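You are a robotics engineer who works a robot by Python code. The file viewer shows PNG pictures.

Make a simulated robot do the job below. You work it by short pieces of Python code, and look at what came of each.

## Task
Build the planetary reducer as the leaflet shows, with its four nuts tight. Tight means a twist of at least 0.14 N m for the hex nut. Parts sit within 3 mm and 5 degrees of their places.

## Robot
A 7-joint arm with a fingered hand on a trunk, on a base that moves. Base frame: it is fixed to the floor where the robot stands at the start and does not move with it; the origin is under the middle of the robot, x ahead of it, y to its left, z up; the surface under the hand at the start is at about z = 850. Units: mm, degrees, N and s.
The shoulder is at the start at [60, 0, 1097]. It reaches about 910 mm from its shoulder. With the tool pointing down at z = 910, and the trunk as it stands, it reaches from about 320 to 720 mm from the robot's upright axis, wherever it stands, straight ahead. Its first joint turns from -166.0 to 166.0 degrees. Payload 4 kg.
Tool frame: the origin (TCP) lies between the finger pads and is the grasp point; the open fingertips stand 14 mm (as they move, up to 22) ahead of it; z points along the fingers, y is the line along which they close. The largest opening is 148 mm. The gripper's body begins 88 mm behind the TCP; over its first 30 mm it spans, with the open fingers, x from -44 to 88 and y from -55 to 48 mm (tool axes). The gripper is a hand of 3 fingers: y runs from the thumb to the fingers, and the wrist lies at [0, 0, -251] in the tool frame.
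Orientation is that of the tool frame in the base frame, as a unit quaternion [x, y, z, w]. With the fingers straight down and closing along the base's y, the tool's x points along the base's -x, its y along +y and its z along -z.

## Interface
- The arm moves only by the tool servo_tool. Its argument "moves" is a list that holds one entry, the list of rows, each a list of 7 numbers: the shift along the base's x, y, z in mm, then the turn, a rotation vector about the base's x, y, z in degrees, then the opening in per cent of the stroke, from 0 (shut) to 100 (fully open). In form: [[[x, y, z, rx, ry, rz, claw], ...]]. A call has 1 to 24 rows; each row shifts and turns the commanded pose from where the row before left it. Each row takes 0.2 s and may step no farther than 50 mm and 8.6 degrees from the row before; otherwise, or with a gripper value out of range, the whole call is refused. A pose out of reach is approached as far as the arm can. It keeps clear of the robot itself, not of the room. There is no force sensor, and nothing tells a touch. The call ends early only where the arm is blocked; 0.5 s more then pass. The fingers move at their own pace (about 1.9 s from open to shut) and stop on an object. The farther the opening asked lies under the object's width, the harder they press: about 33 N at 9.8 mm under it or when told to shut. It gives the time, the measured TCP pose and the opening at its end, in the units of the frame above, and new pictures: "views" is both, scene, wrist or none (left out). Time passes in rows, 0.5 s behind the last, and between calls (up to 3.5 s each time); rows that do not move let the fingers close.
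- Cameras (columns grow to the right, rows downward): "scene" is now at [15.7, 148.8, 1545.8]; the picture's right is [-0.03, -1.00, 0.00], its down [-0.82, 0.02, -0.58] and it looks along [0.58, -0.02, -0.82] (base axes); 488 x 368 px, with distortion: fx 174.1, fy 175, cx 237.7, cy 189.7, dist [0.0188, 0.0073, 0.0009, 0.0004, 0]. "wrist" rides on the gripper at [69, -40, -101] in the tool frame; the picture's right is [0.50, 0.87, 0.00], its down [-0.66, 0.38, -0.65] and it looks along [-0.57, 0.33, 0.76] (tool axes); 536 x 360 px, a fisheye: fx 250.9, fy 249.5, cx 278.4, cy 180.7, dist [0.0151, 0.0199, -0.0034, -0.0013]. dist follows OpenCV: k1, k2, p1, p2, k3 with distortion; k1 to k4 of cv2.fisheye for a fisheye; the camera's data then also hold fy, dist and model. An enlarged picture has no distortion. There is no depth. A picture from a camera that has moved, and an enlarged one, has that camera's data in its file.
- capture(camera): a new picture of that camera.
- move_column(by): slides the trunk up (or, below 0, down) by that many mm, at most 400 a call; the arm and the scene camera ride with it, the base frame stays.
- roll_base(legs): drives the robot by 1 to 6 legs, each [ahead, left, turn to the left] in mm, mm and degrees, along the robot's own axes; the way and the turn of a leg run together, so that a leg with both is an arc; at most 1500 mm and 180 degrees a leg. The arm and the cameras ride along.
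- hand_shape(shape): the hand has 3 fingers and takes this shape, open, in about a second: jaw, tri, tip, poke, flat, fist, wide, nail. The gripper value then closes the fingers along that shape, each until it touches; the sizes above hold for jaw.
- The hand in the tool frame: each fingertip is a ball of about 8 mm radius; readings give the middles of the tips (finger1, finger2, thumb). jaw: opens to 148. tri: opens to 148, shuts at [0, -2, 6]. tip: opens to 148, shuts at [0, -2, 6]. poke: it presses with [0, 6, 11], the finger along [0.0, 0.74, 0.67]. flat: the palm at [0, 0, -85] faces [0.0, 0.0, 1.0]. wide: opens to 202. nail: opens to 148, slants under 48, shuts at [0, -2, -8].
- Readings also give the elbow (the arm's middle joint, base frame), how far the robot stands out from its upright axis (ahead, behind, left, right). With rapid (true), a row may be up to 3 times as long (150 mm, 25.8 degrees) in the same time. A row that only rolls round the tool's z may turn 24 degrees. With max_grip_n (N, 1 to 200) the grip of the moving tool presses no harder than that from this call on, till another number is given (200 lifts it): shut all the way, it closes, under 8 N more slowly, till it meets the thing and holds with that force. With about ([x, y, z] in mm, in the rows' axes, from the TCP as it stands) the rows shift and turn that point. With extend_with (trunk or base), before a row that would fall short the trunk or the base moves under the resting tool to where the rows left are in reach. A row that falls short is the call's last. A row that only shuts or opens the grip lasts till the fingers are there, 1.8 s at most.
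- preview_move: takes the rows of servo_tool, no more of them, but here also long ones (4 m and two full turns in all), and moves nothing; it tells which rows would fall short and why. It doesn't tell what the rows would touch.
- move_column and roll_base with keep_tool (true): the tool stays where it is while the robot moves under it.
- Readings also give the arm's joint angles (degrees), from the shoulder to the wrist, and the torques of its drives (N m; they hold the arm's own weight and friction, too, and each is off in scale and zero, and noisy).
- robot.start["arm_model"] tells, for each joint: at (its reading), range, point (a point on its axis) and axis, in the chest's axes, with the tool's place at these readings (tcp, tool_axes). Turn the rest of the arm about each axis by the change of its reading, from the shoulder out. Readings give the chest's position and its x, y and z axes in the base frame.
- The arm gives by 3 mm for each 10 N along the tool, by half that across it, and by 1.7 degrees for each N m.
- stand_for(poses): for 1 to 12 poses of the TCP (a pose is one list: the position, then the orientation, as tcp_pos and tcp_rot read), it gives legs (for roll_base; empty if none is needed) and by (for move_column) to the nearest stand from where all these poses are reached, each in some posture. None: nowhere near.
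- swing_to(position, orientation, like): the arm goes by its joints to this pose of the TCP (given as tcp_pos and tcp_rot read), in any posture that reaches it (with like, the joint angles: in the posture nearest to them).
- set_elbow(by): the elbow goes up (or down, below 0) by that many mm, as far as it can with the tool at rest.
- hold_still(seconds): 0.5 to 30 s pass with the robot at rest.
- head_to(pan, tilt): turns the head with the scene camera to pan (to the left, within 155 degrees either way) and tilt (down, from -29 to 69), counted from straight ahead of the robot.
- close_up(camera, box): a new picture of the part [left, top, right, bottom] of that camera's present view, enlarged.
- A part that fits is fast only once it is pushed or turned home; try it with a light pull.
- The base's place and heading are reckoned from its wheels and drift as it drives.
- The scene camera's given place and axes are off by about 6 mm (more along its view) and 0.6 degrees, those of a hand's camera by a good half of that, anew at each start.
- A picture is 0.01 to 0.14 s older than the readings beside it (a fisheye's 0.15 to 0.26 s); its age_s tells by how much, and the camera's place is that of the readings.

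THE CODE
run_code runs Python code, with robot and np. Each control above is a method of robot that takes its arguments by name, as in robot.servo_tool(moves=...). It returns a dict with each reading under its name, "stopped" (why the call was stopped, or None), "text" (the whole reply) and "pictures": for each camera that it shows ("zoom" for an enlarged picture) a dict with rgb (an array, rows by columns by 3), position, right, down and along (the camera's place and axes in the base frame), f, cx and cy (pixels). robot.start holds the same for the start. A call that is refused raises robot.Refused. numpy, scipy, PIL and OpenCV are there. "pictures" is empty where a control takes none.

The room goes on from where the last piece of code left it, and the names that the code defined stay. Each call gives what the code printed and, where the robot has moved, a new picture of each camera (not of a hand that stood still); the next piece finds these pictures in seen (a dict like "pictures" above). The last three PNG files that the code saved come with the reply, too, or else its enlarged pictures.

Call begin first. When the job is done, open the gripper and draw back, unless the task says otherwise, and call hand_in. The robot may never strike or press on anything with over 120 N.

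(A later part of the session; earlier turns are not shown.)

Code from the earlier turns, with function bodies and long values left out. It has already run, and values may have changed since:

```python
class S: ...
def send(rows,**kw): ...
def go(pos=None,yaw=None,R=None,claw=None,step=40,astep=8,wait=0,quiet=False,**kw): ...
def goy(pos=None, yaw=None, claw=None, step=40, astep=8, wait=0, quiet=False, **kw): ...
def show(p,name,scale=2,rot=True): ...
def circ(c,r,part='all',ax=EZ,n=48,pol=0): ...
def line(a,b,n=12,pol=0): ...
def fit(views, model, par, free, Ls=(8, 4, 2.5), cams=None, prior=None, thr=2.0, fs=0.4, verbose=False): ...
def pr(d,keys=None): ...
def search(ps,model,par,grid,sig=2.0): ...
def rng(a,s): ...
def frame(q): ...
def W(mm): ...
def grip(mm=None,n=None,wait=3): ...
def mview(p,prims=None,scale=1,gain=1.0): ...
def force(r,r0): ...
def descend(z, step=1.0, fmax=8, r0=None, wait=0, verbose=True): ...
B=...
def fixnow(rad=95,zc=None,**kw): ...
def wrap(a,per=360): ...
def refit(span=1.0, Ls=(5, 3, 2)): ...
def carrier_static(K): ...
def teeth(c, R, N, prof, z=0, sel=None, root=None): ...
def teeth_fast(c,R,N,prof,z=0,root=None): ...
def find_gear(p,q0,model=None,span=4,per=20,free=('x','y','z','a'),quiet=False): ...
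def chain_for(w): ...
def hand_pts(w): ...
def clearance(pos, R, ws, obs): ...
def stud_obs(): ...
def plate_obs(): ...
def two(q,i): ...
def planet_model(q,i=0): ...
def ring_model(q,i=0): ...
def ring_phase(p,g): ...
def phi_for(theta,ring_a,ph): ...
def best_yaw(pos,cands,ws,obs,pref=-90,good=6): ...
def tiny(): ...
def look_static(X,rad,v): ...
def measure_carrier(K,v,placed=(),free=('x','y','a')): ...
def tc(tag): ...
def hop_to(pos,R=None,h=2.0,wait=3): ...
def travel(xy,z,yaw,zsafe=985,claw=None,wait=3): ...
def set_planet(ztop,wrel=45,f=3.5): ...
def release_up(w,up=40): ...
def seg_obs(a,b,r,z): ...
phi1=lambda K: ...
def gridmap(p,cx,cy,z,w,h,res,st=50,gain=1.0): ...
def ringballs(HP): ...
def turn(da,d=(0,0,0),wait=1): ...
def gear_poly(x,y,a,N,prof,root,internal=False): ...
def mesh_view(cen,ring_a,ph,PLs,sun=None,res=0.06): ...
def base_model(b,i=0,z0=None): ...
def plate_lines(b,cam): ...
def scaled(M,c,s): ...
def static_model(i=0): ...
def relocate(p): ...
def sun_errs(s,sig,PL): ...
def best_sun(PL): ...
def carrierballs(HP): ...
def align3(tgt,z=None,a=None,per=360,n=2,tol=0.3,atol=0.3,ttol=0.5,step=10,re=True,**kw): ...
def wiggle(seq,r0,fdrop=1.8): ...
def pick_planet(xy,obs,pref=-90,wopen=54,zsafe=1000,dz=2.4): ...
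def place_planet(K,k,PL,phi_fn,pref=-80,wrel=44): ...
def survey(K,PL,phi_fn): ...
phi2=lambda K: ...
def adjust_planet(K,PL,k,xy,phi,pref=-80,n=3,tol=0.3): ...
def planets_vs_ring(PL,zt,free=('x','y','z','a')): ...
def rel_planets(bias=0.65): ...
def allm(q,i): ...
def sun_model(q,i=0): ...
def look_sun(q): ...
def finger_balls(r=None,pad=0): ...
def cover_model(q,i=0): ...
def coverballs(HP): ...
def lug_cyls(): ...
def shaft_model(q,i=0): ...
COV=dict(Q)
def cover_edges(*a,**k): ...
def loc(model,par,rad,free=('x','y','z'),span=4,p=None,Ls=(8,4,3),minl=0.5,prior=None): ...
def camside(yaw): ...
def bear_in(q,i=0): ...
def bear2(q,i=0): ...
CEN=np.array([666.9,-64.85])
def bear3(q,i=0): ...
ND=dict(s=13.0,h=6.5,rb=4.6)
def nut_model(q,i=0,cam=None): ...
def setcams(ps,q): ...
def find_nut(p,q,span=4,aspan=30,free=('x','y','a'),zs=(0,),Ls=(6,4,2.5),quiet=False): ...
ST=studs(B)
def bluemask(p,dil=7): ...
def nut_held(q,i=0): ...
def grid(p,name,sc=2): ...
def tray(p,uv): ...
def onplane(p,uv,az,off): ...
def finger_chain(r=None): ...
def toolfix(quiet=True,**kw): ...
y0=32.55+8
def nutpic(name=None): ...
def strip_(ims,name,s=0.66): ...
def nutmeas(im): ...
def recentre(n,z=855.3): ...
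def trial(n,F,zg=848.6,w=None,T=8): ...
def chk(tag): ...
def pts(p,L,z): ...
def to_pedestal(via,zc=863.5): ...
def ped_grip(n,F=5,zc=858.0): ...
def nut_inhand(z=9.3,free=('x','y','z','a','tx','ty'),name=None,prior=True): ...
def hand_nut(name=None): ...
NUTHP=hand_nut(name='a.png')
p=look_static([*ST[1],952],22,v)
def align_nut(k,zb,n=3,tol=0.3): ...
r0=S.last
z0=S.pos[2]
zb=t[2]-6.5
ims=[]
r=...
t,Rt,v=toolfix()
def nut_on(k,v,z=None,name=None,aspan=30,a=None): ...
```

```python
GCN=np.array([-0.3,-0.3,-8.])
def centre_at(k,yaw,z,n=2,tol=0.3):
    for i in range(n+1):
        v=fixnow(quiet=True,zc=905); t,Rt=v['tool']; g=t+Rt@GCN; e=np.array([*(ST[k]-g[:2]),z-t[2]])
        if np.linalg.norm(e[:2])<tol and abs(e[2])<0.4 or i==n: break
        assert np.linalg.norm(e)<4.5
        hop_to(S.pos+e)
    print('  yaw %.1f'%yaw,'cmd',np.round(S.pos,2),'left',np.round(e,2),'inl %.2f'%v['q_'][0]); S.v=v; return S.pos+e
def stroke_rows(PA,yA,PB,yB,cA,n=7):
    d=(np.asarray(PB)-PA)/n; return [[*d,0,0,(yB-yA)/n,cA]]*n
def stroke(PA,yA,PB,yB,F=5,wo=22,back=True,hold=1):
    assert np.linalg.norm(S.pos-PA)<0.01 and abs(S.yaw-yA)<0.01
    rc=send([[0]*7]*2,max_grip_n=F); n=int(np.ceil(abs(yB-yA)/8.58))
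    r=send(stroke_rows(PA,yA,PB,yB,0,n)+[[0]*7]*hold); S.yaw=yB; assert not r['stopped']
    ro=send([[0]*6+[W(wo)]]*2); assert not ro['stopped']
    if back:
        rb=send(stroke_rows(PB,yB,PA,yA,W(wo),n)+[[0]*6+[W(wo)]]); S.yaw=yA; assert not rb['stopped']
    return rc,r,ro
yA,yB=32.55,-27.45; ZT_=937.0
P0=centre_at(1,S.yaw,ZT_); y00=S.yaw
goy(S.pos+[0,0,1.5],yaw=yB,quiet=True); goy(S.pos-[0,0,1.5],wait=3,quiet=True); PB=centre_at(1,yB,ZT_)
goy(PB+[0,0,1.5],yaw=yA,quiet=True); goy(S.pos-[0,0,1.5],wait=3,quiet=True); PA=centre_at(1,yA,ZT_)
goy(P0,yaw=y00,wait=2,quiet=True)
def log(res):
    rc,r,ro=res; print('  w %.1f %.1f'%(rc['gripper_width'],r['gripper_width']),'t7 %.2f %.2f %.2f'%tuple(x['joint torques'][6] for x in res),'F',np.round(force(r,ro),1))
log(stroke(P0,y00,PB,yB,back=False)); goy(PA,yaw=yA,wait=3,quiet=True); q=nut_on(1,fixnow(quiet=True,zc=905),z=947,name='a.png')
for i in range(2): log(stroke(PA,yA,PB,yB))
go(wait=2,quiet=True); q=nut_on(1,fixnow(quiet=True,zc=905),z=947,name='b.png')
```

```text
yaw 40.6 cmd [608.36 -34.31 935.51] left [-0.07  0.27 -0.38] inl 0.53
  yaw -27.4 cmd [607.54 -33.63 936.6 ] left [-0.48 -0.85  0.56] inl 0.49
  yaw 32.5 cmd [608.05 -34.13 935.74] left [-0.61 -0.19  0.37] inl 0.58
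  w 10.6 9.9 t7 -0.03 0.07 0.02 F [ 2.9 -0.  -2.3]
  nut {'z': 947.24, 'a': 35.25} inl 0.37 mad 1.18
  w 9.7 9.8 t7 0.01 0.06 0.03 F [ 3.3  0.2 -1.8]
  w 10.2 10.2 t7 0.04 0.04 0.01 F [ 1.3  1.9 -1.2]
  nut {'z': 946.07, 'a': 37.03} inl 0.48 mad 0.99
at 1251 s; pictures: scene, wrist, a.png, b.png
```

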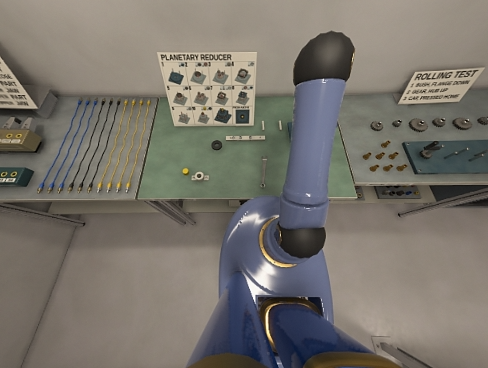

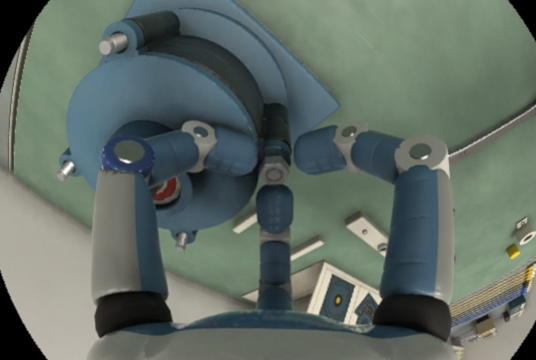

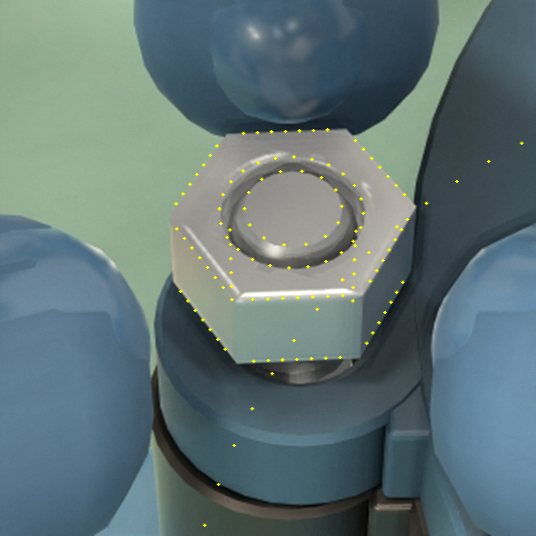

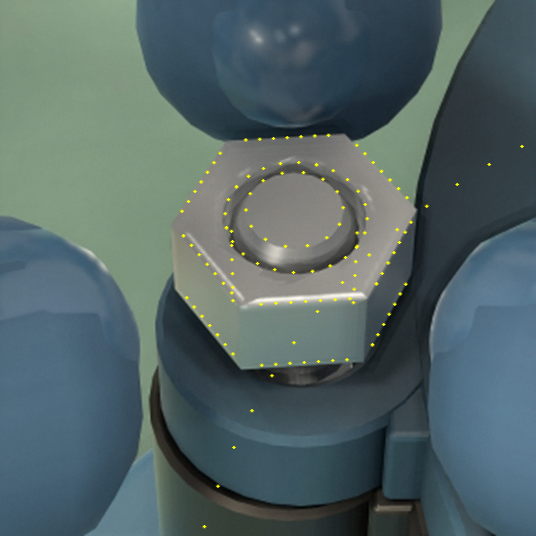

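```python
def nut_h(k,z,name=None,v=None,a=None,aspan=30):
    v=v or fixnow(quiet=True,zc=905); p=look_static([*ST[k],942],13,v); p['mask']=None
    tipm=lambda q,i:[circ([q['x'],q['y'],B['zt']],B['rt'],n=40)]
    s,_,inf=fit([p],tipm,dict(x=ST[k][0],y=ST[k][1]),['x','y'],Ls=(5,3))
    q=find_nut(p,dict(x=s['x'],y=s['y'],z=z,a=S.yaw if a is None else a),span=0.1,aspan=aspan,zs=rng(2,0.25),free=('z','a'),Ls=(5,3),quiet=True)
    print('  nut top %.2f a %.1f inl %.2f'%(q['z'],q['a'],q['inl']),'tip off %.2f %.2f'%(s['x']-ST[k][0],s['y']-ST[k][1]))
    S.im=mview(p,nut_model(q)+tipm(s,0),gain=1.4); S.raw=np.clip(np.asarray(p['rgb'])*1.4,0,255).astype(np.uint8)[::-1,::-1]; S.pn=p
    if name: show(S.im,name,1)
    return q
ND.update(s=13.1)
q=nut_h(1,946.5); ims=[S.raw]
for j in range(3):
    for i in range(4): log(stroke(PA,yA,PB,yB))
    go(wait=2,quiet=True); q=nut_h(1,q['z']-0.8); ims.append(S.raw)
strip_(ims,'a.png')
```

```text
nut top 946.51 a 36.9 inl 0.76 tip off -0.06 -0.10
  w 10.2 9.6 t7 0.03 0.07 0.03 F [ 3.3 -0.1 -0.5]
  w 10.5 9.3 t7 0.03 0.09 0.02 F [ 2.9  1.8 -2.5]
  w 10.8 9.6 t7 0.05 0.00 0.03 F [ 3.2 -0.  -1.2]
  w 11.3 10.6 t7 0.07 0.06 0.03 F [ 2.8  1.1 -2.7]
  nut top 945.69 a 39.5 inl 0.62 tip off -0.08 -0.18
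  w 10.3 10.1 t7 0.05 0.07 0.02 F [2.7 0.2 0.5]
  w 9.4 8.9 t7 0.06 0.03 0.03 F [ 3.   0.1 -0.7]
  w 10.0 9.3 t7 0.05 0.06 0.02 F [ 3.   0.1 -2.1]
  w 9.6 8.9 t7 0.03 0.00 0.04 F [2.7 0.1 0.5]
  nut top 944.84 a 40.7 inl 0.70 tip off -0.10 -0.15
  w 10.1 9.8 t7 0.05 0.04 0.03 F [3.1 1.6 0.1]
  w 9.7 9.6 t7 0.05 0.04 0.03 F [1.1 0.2 0.7]
  w 10.1 9.5 t7 0.05 0.07 0.04 F [3.  0.6 0.7]
  w 8.5 8.9 t7 0.07 0.05 0.02 F [3.1 1.7 0.8]
  nut top 944.01 a 35.9 inl 0.69 tip off -0.09 -0.18
at 1329 s; pictures: scene, wrist, a.png
```

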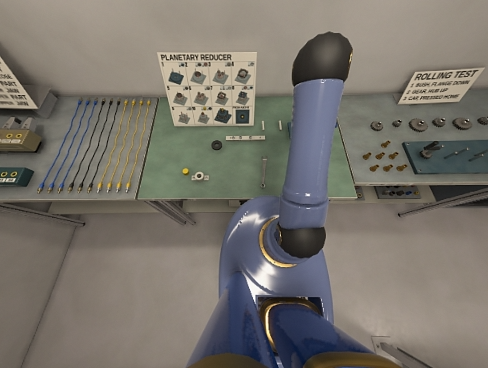

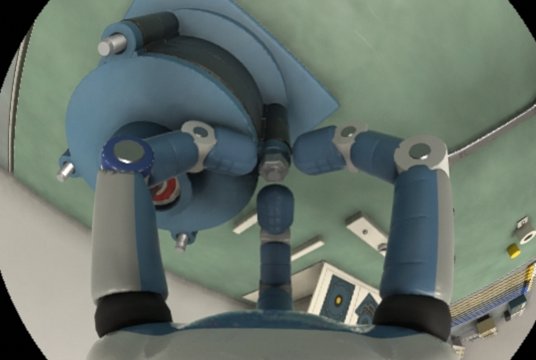

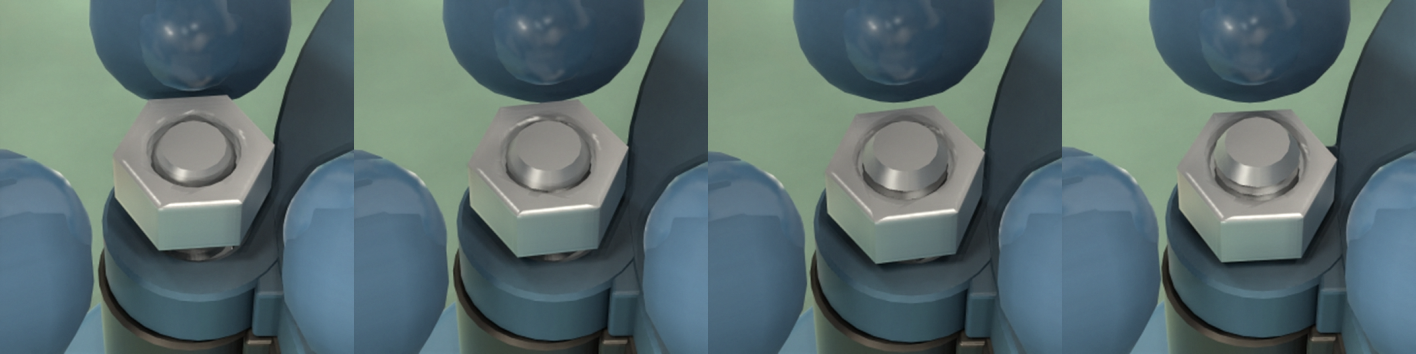

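```python
r0=S.last; hit=descend(PA[2]-3,0.75,1.8,r0=r0,wait=2); ztouch=S.pos[2]; print(hit,PA[2]-ztouch)
dz=min(PA[2]-ztouch-0.7,1.6); PA=PA-[0,0,dz]; PB=PB-[0,0,dz]; hop_to(PA)
ims=[]
for j in range(3):
    for i in range(2): log(stroke(PA,yA,PB,yB))
    go(wait=2,quiet=True); q=nut_h(1,q['z']-0.4); ims.append(S.raw)
strip_(ims,'a.png')
```

```text
z 935.4 err [-1.34  0.47  2.73] F [-0.3  0.1  0.4] w 21.6
   z 934.6 err [-1.14  1.37  1.88] F [-0.3  0.1 -0.2] w 21.6
   z 933.9 err [-2.44  0.77  1.43] F [-0.2  0.1  0.2] w 21.7
   z 933.1 err [-2.34  0.77  2.18] F [-0.1 -0.1  2.4] w 22.3
True 3.0
  w 10.1 10.4 t7 0.02 0.08 0.02 F [ 3.2  1.6 -0.9]
  w 10.4 9.8 t7 0.03 0.06 0.03 F [3.2 0.4 1.2]
  nut top 943.60 a 38.6 inl 0.68 tip off -0.09 -0.17
  w 11.1 9.3 t7 0.04 0.05 0.04 F [2.9 0.7 0.5]
  w 10.8 9.6 t7 0.04 0.03 0.02 F [2.7 0.6 1.7]
  nut top 943.19 a 39.1 inl 0.69 tip off -0.09 -0.16
  w 9.3 8.8 t7 0.06 0.05 0.04 F [ 2.9 -0.5  1.7]
  w 9.9 9.8 t7 0.06 -0.01 0.03 F [4.2 0.8 1.1]
  nut top 942.77 a 38.0 inl 0.68 tip off -0.09 -0.19
at 1374 s; pictures: scene, wrist, a.png
```

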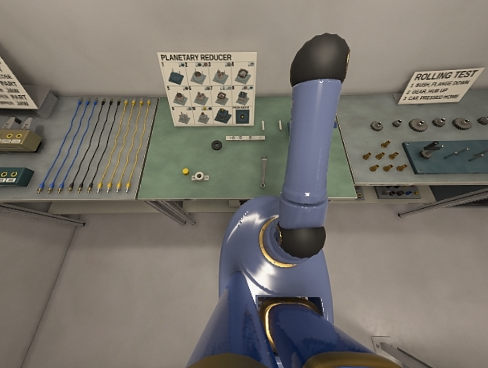

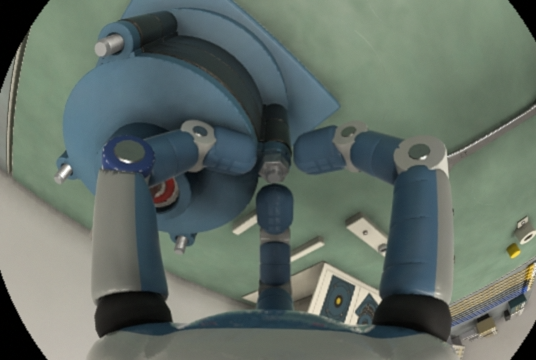

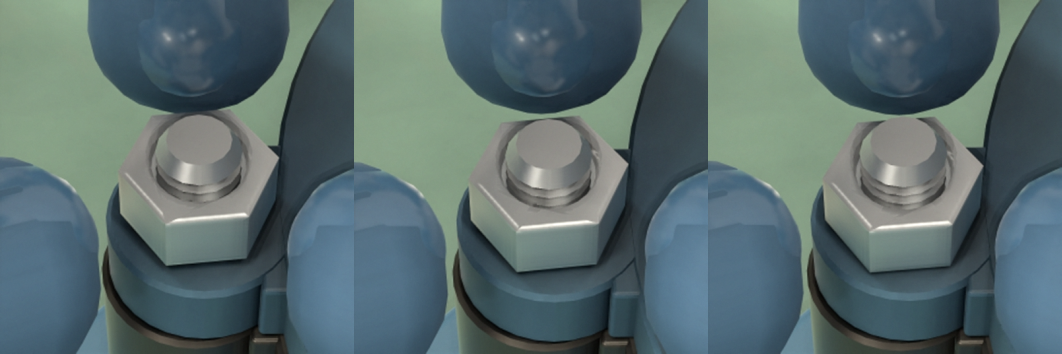

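```python
def slow_stroke(PA,yA,PB,yB,F=5,wo=22,n=8,w=None,pic=False):
    c=0 if w is None else W(w)
    rc=send([[0]*6+[c]]*3,max_grip_n=F); T=[rc['joint torques'][6]]; Ws=[rc['gripper_width']]; ims=[nutpic()] if pic else []
    for row in stroke_rows(PA,yA,PB,yB,c,n):
        r=send([row,[0]*6+[c]]); assert not r['stopped']; T.append(r['joint torques'][6]); Ws.append(r['gripper_width'])
        if pic: ims.append(nutpic())
    S.yaw=yB; ro=send([[0]*6+[W(wo)]]*2)
    rb=send(stroke_rows(PB,yB,PA,yA,W(wo),7)+[[0]*6+[W(wo)]]*3); S.yaw=yA
    print('  t7',T,'open',ro['joint torques'][6],rb['joint torques'][6],'w',Ws); return ims
ims=[]
for j in range(3):
    slow_stroke(PA,yA,PB,yB); z_=q['z']; q=nut_h(1,q['z']-0.2); ims.append(S.raw)
    if z_-q['z']<0.1: break
strip_(ims,'a.png')
```

```text
t7 [0.02, 0.04, 0.01, 0.02, 0.07, 0.02, -0.01, 0.05, 0.09] open 0.05 0.09 w [11.0, 11.1, 11.0, 10.9, 10.8, 10.8, 10.8, 10.5, 10.8]
  nut top 942.57 a 39.4 inl 0.62 tip off -0.06 -0.13
  t7 [0.06, 0.03, 0.04, 0.03, 0.07, 0.03, 0.02, 0.05, 0.01] open 0.04 0.08 w [10.5, 10.4, 10.4, 10.1, 10.1, 10.1, 10.0, 10.0, 10.0]
  nut top 942.37 a 35.7 inl 0.67 tip off -0.08 -0.14
  t7 [0.04, 0.05, 0.07, 0.02, 0.04, 0.04, 0.01, 0.08, 0.05] open 0.04 0.07 w [9.8, 9.8, 9.8, 8.9, 9.0, 8.9, 8.9, 8.9, 9.6]
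  nut top 942.22 a 35.8 inl 0.54 tip off -0.07 -0.14
at 1402 s; pictures: scene, wrist, a.png
```

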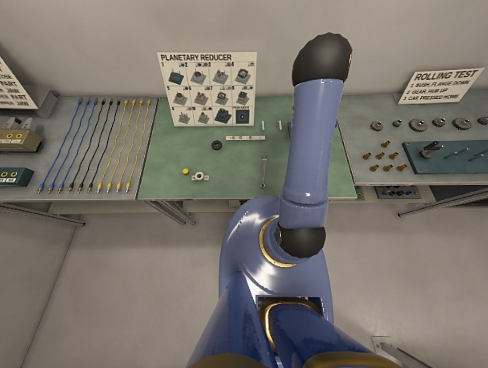

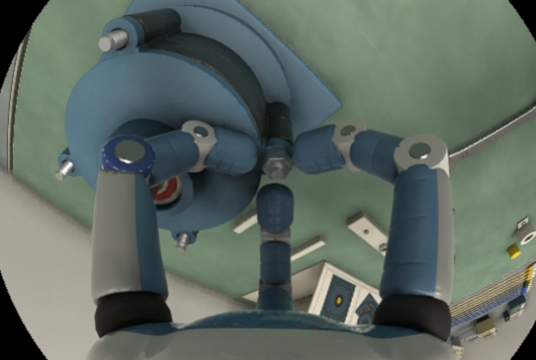

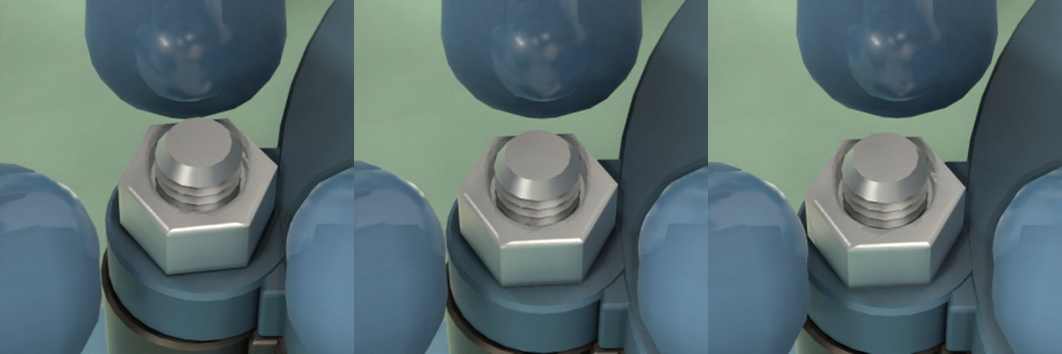

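```python
ims=[]
for j in range(4):
    im=slow_stroke(PA,yA,PB,yB,pic=True); z_=q['z']; q=nut_h(1,q['z']-0.2); ims.append(S.raw)
    if z_-q['z']<0.1: break
strip_(ims,'a.png'); strip_(im[1:],'b.png')
print(S.v['tool'][0] if False else fixnow(quiet=True,zc=905)['tool'][0]-[*ST[1],0])
```

```text
t7 [0.04, 0.08, 0.08, 0.01, 0.09, 0.02, 0.01, 0.02, 0.05] open 0.03 0.07 w [9.3, 9.4, 9.4, 8.9, 9.0, 9.4, 9.4, 9.7, 9.6]
  nut top 942.16 a 40.1 inl 0.51 tip off -0.11 -0.14
[  1.63  -0.3  936.51]
at 1412 s; pictures: scene, wrist, a.png, b.png
```

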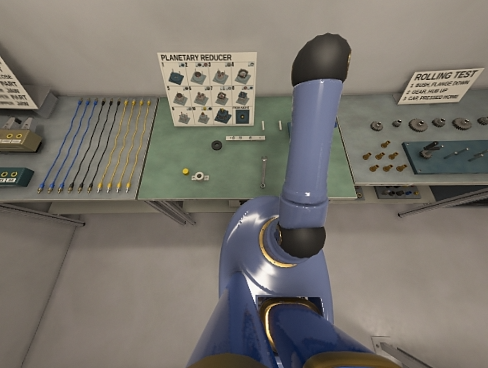

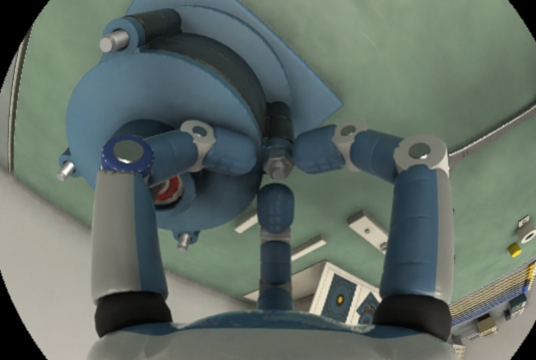

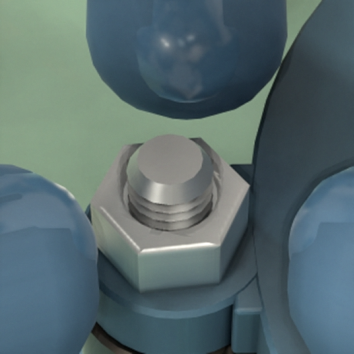

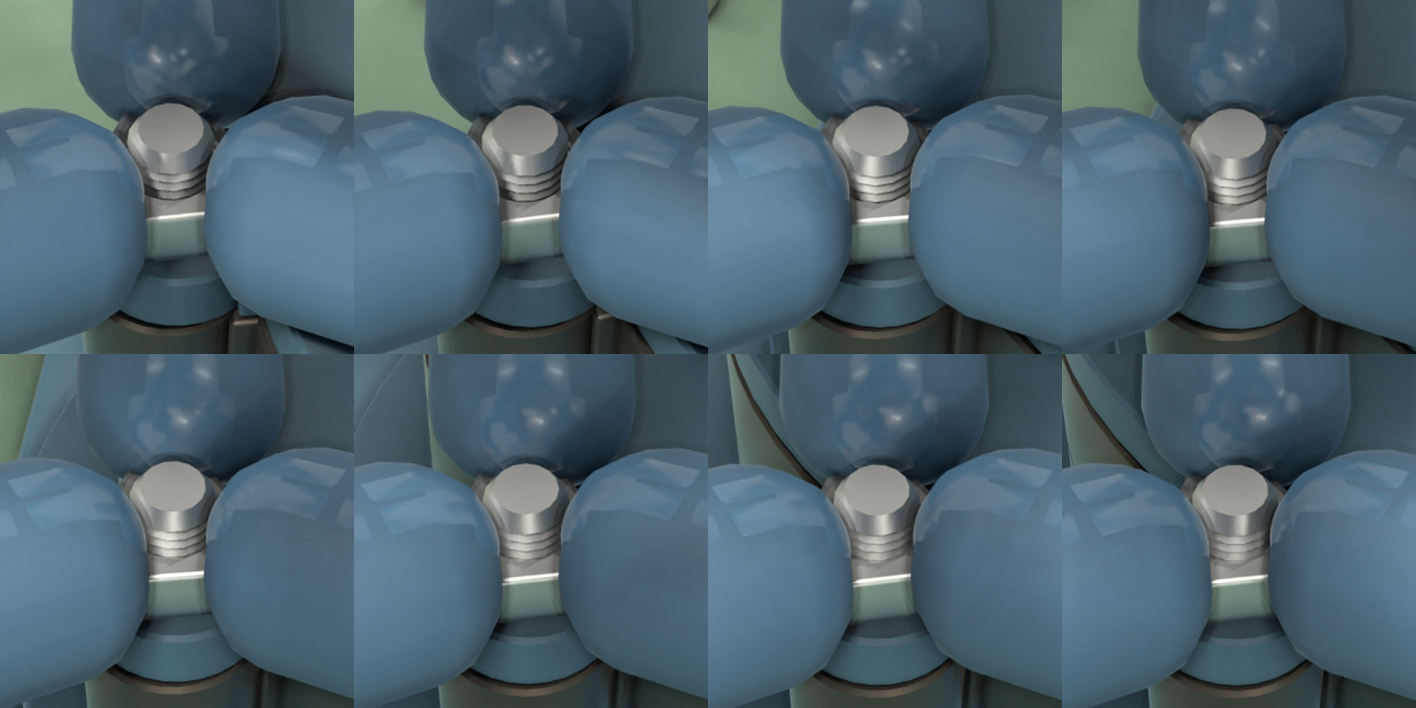

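```python
def recal(k,PA,PB,yA,yB,z):
    goy(PB+[0,0,1.5],yaw=yB,quiet=True); goy(PB,wait=3,quiet=True); PB=centre_at(k,yB,z,n=1)
    goy(PA+[0,0,1.5],yaw=yA,quiet=True); goy(PA,wait=3,quiet=True); PA=centre_at(k,yA,z,n=1); hop_to(PA); return PA,PB
PA,PB=recal(1,PA,PB,yA,yB,935.8)
ims=[]
for j in range(2):
    im=slow_stroke(PA,yA,PB,yB,pic=True); z_=q['z']; q=nut_h(1,q['z']-0.2); ims.append(S.raw)
strip_(ims,'a.png'); strip_(im[1:],'b.png')
```

```text
yaw -27.4 cmd [605.05 -33.66 934.85] left [ 0.   -0.58 -0.38] inl 0.45
  yaw 32.5 cmd [604.86 -33.47 934.21] left [-0.09 -0.2   1.07] inl 0.56
  t7 [0.06, 0.07, 0.03, 0.07, 0.05, 0.0, -0.03, 0.06, 0.04] open 0.04 0.05 w [10.7, 10.4, 10.5, 11.0, 11.0, 11.0, 10.7, 10.4, 10.4]
  nut top 942.13 a 34.8 inl 0.51 tip off -0.07 -0.19
  t7 [0.05, 0.08, 0.09, 0.05, 0.07, 0.05, 0.09, 0.06, 0.05] open 0.03 0.06 w [10.1, 10.2, 10.2, 10.1, 10.1, 10.2, 10.2, 9.5, 9.1]
  nut top 942.02 a 40.4 inl 0.56 tip off -0.03 0.00
at 1444 s; pictures: scene, wrist, a.png, b.png
```

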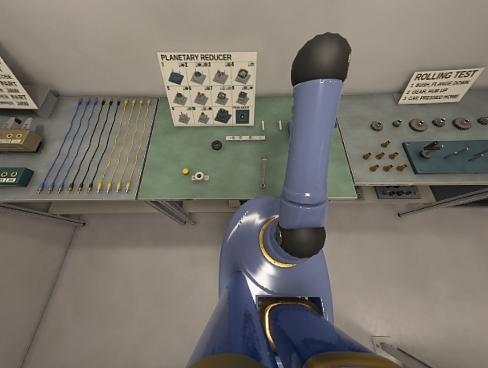

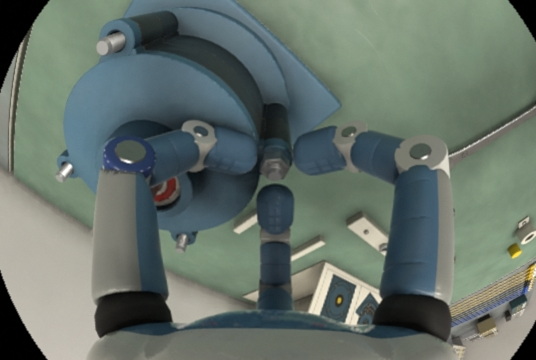

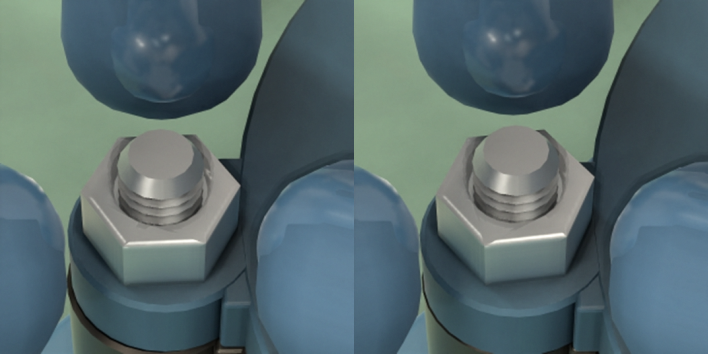

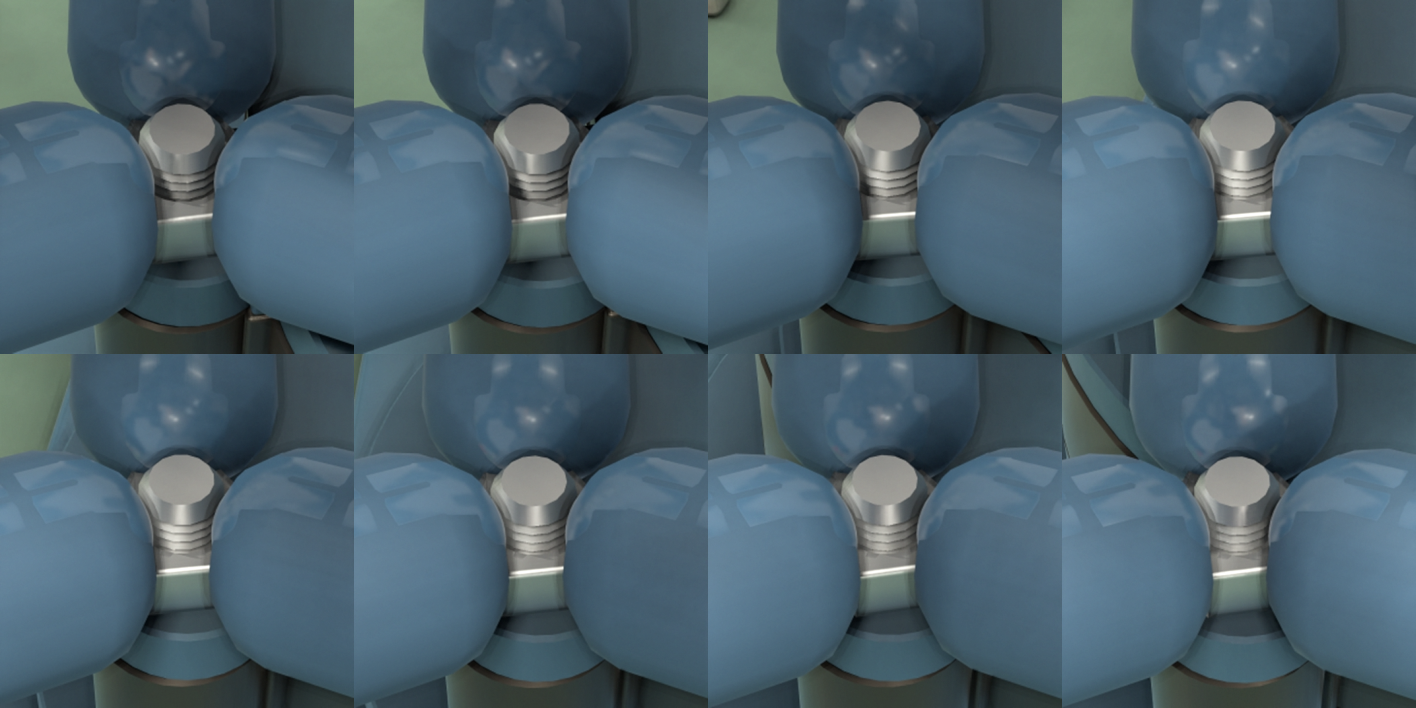

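```python
ims=[]
for j in range(3):
    im=slow_stroke(PA,yA,PB,yB,pic=True); z_=q['z']; q=nut_h(1,q['z']-0.1); ims.append(S.raw)
    if abs(wrap(q['a']-yA-4,60))>10: break
strip_(ims,'a.png'); strip_(im[1:],'b.png')
```

```text
t7 [0.06, 0.1, 0.06, 0.1, 0.11, 0.07, 0.11, 0.09, 0.09] open 0.05 0.09 w [8.9, 8.7, 8.7, 8.9, 8.9, 8.8, 8.8, 8.8, 9.0]
  nut top 942.43 a 63.7 inl 0.47 tip off -0.02 -0.03
at 1453 s; pictures: scene, wrist, a.png, b.png
```

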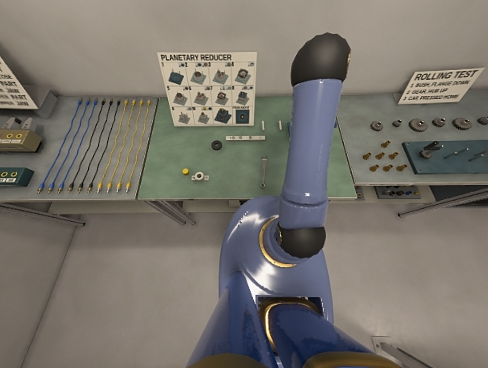

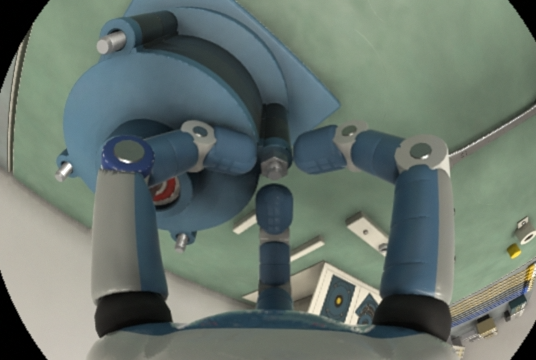

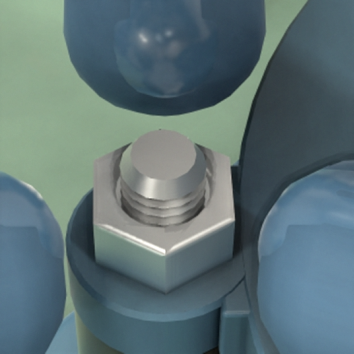

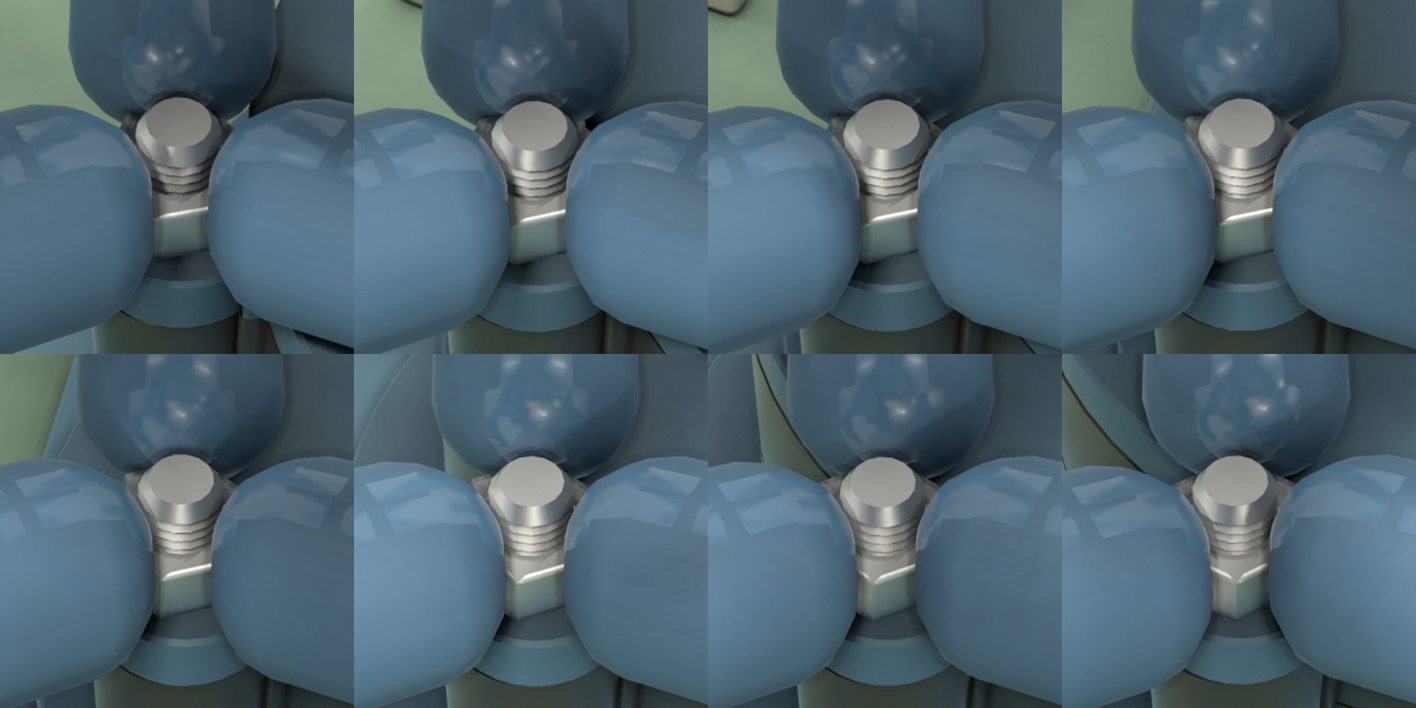

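```python
def Pat(y): return PA+(PB-PA)*(y-yA)/(yB-yA)
def tight_stroke(y1,y2,F,dz=0,step=5,wo=22,pic=True):
    goy(Pat(y1)+[0,0,1.5],yaw=y1,claw=W(wo),quiet=True); r0=goy(Pat(y1)+[0,0,dz],wait=3,quiet=True)
    rc=send([[0]*7]*4,max_grip_n=F); ims=[nutpic()]; out=[(y1,rc)]; n=int(np.ceil(abs(y2-y1)/step))
    for row in stroke_rows(Pat(y1),y1,Pat(y2),y2,0,n):
        r=send([row,[0]*7]); assert not r['stopped']; S.yaw+=row[5]; out.append((S.yaw,r)); ims.append(nutpic())
        if r['gripper_width']<6.5: print('  rode up'); break
    ro=send([[0]*6+[W(wo)]]*4)
    print('  t7',[o[1]['joint torques'][6] for o in out],'free',r0['joint torques'][6],ro['joint torques'][6]); print('  w ',[o[1]['gripper_width'] for o in out]); print('  Fz',[round(float(force(o[1],r0)[2]),1) for o in out])
    goy(PA+[0,0,1.5],yaw=yA,quiet=True); goy(PA,wait=3,quiet=True); return ims
im=tight_stroke(3.7,-30,14); q=nut_h(1,942.2,name='a.png'); strip_(im[:8],'b.png')
```

```text
t7 [0.08, 0.11, 0.08, 0.1, 0.12, 0.13, 0.21, 0.22] free 0.04 0.03
  w  [9.1, 9.2, 9.0, 8.8, 8.3, 8.3, 8.3, 8.3]
  Fz [1.0, 1.7, 0.8, 0.4, 1.1, 3.5, 4.4, 3.8]
  nut top 942.38 a 43.8 inl 0.44 tip off -0.07 -0.09
at 1466 s; pictures: scene, wrist, a.png, b.png
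```

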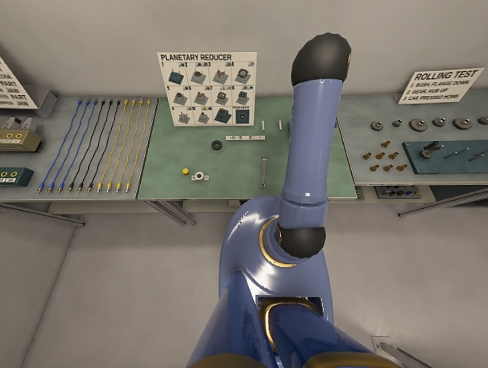

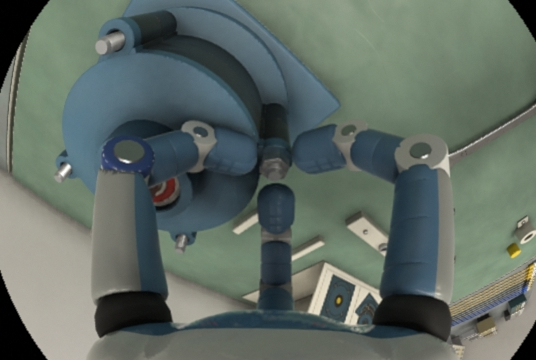

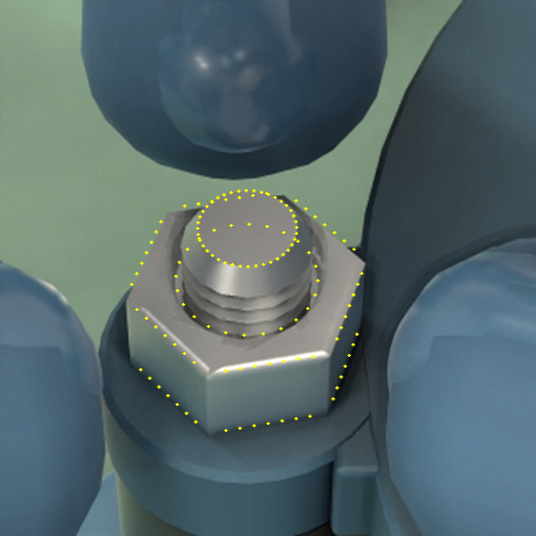

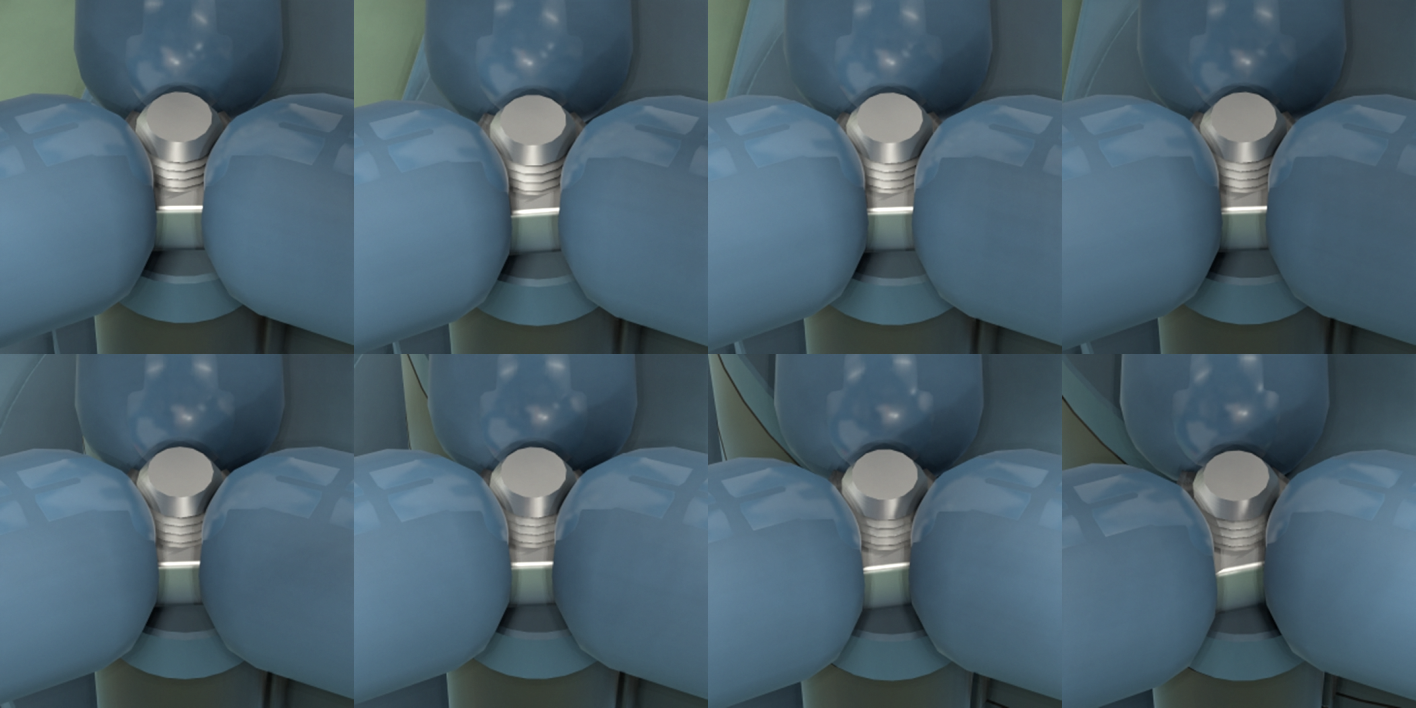

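```python
im=tight_stroke(39,11,28,step=4); q=nut_h(1,942.2,name='a.png'); strip_(im[:8],'b.png')
```

```text
t7 [0.22, 0.34, 0.32, 0.31, 0.29, 0.23, 0.27, 0.26] free -0.26 0.02
  w  [7.7, 7.5, 7.1, 7.0, 7.0, 7.4, 7.4, 7.5]
  Fz [2.1, 1.5, 2.6, 2.7, 5.3, 4.9, 4.2, 3.5]
  nut top 941.93 a 44.4 inl 0.43 tip off -0.05 -0.10
at 1479 s; pictures: scene, wrist, a.png, b.png
```

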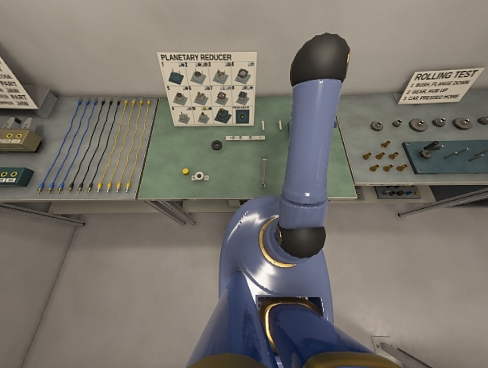

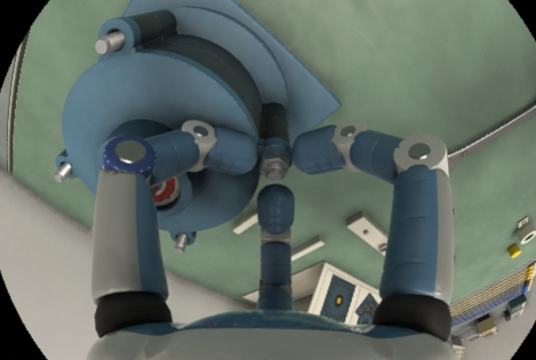

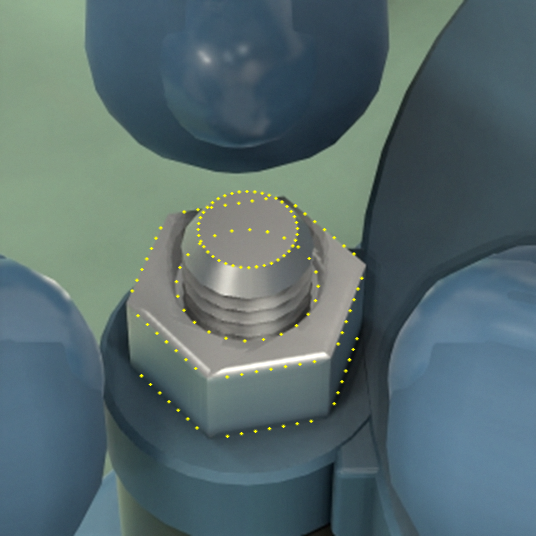

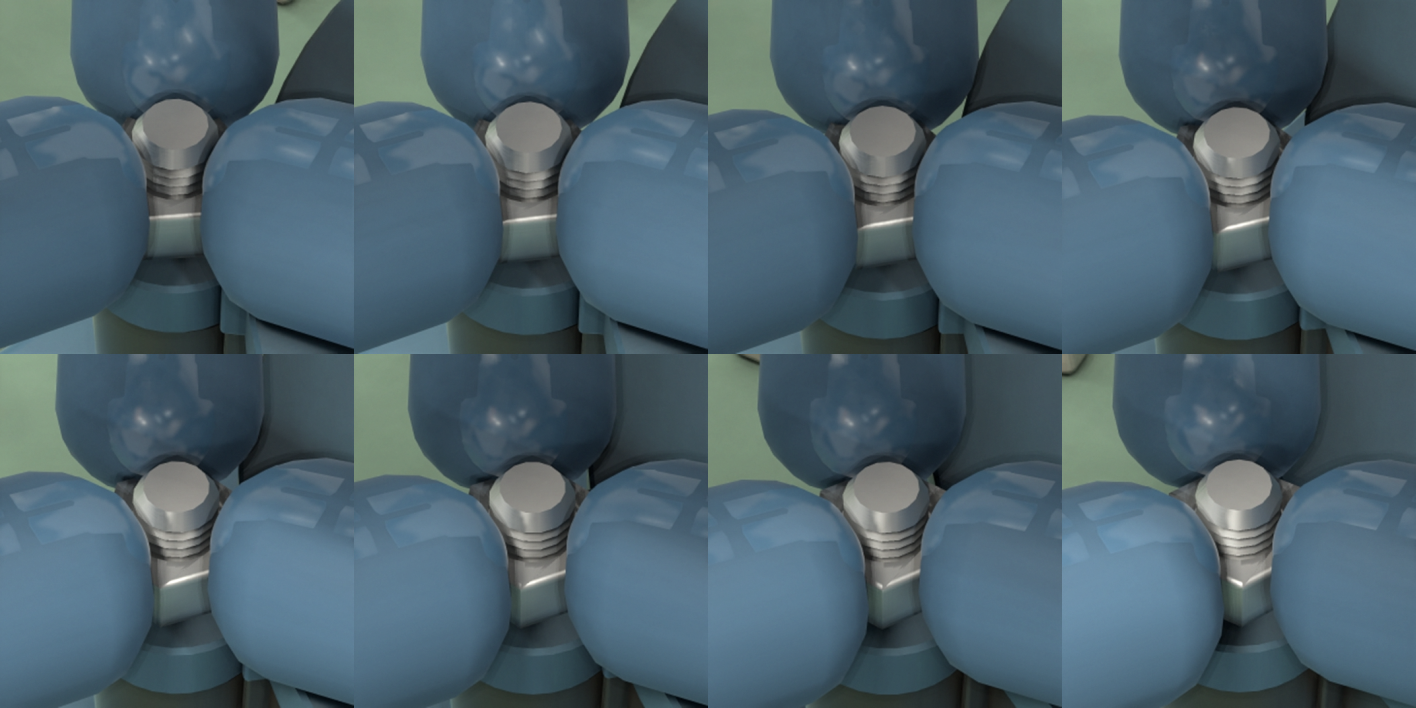

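```python
def nut_near(q,i=0):
    c,R=frame(q); Rc=ND['s']/np.sqrt(3); ax=R[:,2]; V=[c+R@[Rc*np.cos(np.radians(60*k)),Rc*np.sin(np.radians(60*k)),0] for k in range(6)]; out=[]
    d=S.camn[i]-c; d=d[:2]/np.linalg.norm(d[:2])
    for k in range(6):
        a,b=V[k],V[(k+1)%6]; a,b=a+0.15*(b-a),b-0.15*(b-a); cs=S.cosn[i][k]
        if cs>0.15: out.append(line(a-(ND['h']-0.15)*ax,b-(ND['h']-0.15)*ax,n=10))
        if -0.72<cs<0.0: out.append(line(a-0.15*ax,b-0.15*ax,n=8))
    return out
def nut_h(k,z,name=None,v=None,a=None,aspan=30,rad=13):
    v=v or fixnow(quiet=True,zc=905); p=look_static([*ST[k],942],rad,v); p['mask']=None
    tipm=lambda q,i:[circ([q['x'],q['y'],B['zt']],B['rt'],n=40)]
    s,_,inf=fit([p],tipm,dict(x=ST[k][0],y=ST[k][1]),['x','y'],Ls=(5,3))
    q=find_nut(p,dict(x=s['x'],y=s['y'],z=z,a=S.yaw if a is None else a),span=0.1,aspan=aspan,zs=rng(2,0.25),free=('z','a'),Ls=(5,3),quiet=True)
    d=S.camn[0][:2]-ST[k]; d/=np.linalg.norm(d); S.cosn=[[float(d@[np.cos(np.radians(q['a']+30+60*j)),np.sin(np.radians(q['a']+30+60*j))]) for j in range(6)]]
    z1=q['z']; q=search(p,nut_near,q,dict(z=rng(1,0.1),a=rng(3,1)),1.5); q,_,inf=fit([p],nut_near,q,['z','a'],Ls=(3,2))
    print('  nut top %.2f (%.2f) a %.1f inl %.2f'%(q['z'],z1,q['a']%60,inf['inl'][0]),'tip off %.2f %.2f'%(s['x']-ST[k][0],s['y']-ST[k][1]))
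    S.im=mview(p,nut_near(q)+tipm(s,0),gain=1.4); S.raw=np.clip(np.asarray(p['rgb'])*1.4,0,255).astype(np.uint8)[::-1,::-1]; S.pn=p
    if name: show(S.im,name,1)
    return q
q=nut_h(1,942,name='a.png')
go(S.pos+[0,0,25],step=10,quiet=True); go([S.pos[0],S.pos[1],1030],step=25,quiet=True)
goy([*(CEN-15*camside(-12)),1030],yaw=-12,claw=100,wait=7,quiet=True)
v=fixnow(); p=look_static([667,-64,925],85,v)
Q,_,info=fit([p],cover_model,COV,['x','y','z','a','tx','ty'],Ls=(5,3,2)); pr(Q); pr(COV); print(info['inl'])
show(p,'b.png',1); q=nut_h(1,942,v=v,a=44,aspan=7.5,rad=22,name='c.png')
```

```text
nut top 942.44 (941.94) a 43.5 inl 0.54 tip off -0.05 -0.08
  camfix: tool-cmd [ 1.98  1.29 -0.21] [ 0.44  0.06 -0.04] inl 0.71 mad 0.35
{'x': 666.81, 'y': -64.86, 'z': 936.16, 'a': 62.59, 'tx': -0.3, 'ty': -0.8}
{'x': 667.15, 'y': -64.87, 'z': 935.84, 'a': 62.58, 'tx': 0.08, 'ty': -0.26}
[0.7520325203252033]
  nut top 941.75 (941.90) a 43.1 inl 0.63 tip off 0.03 0.14
at 1489 s; pictures: scene, wrist, a.png, b.png, c.png
```

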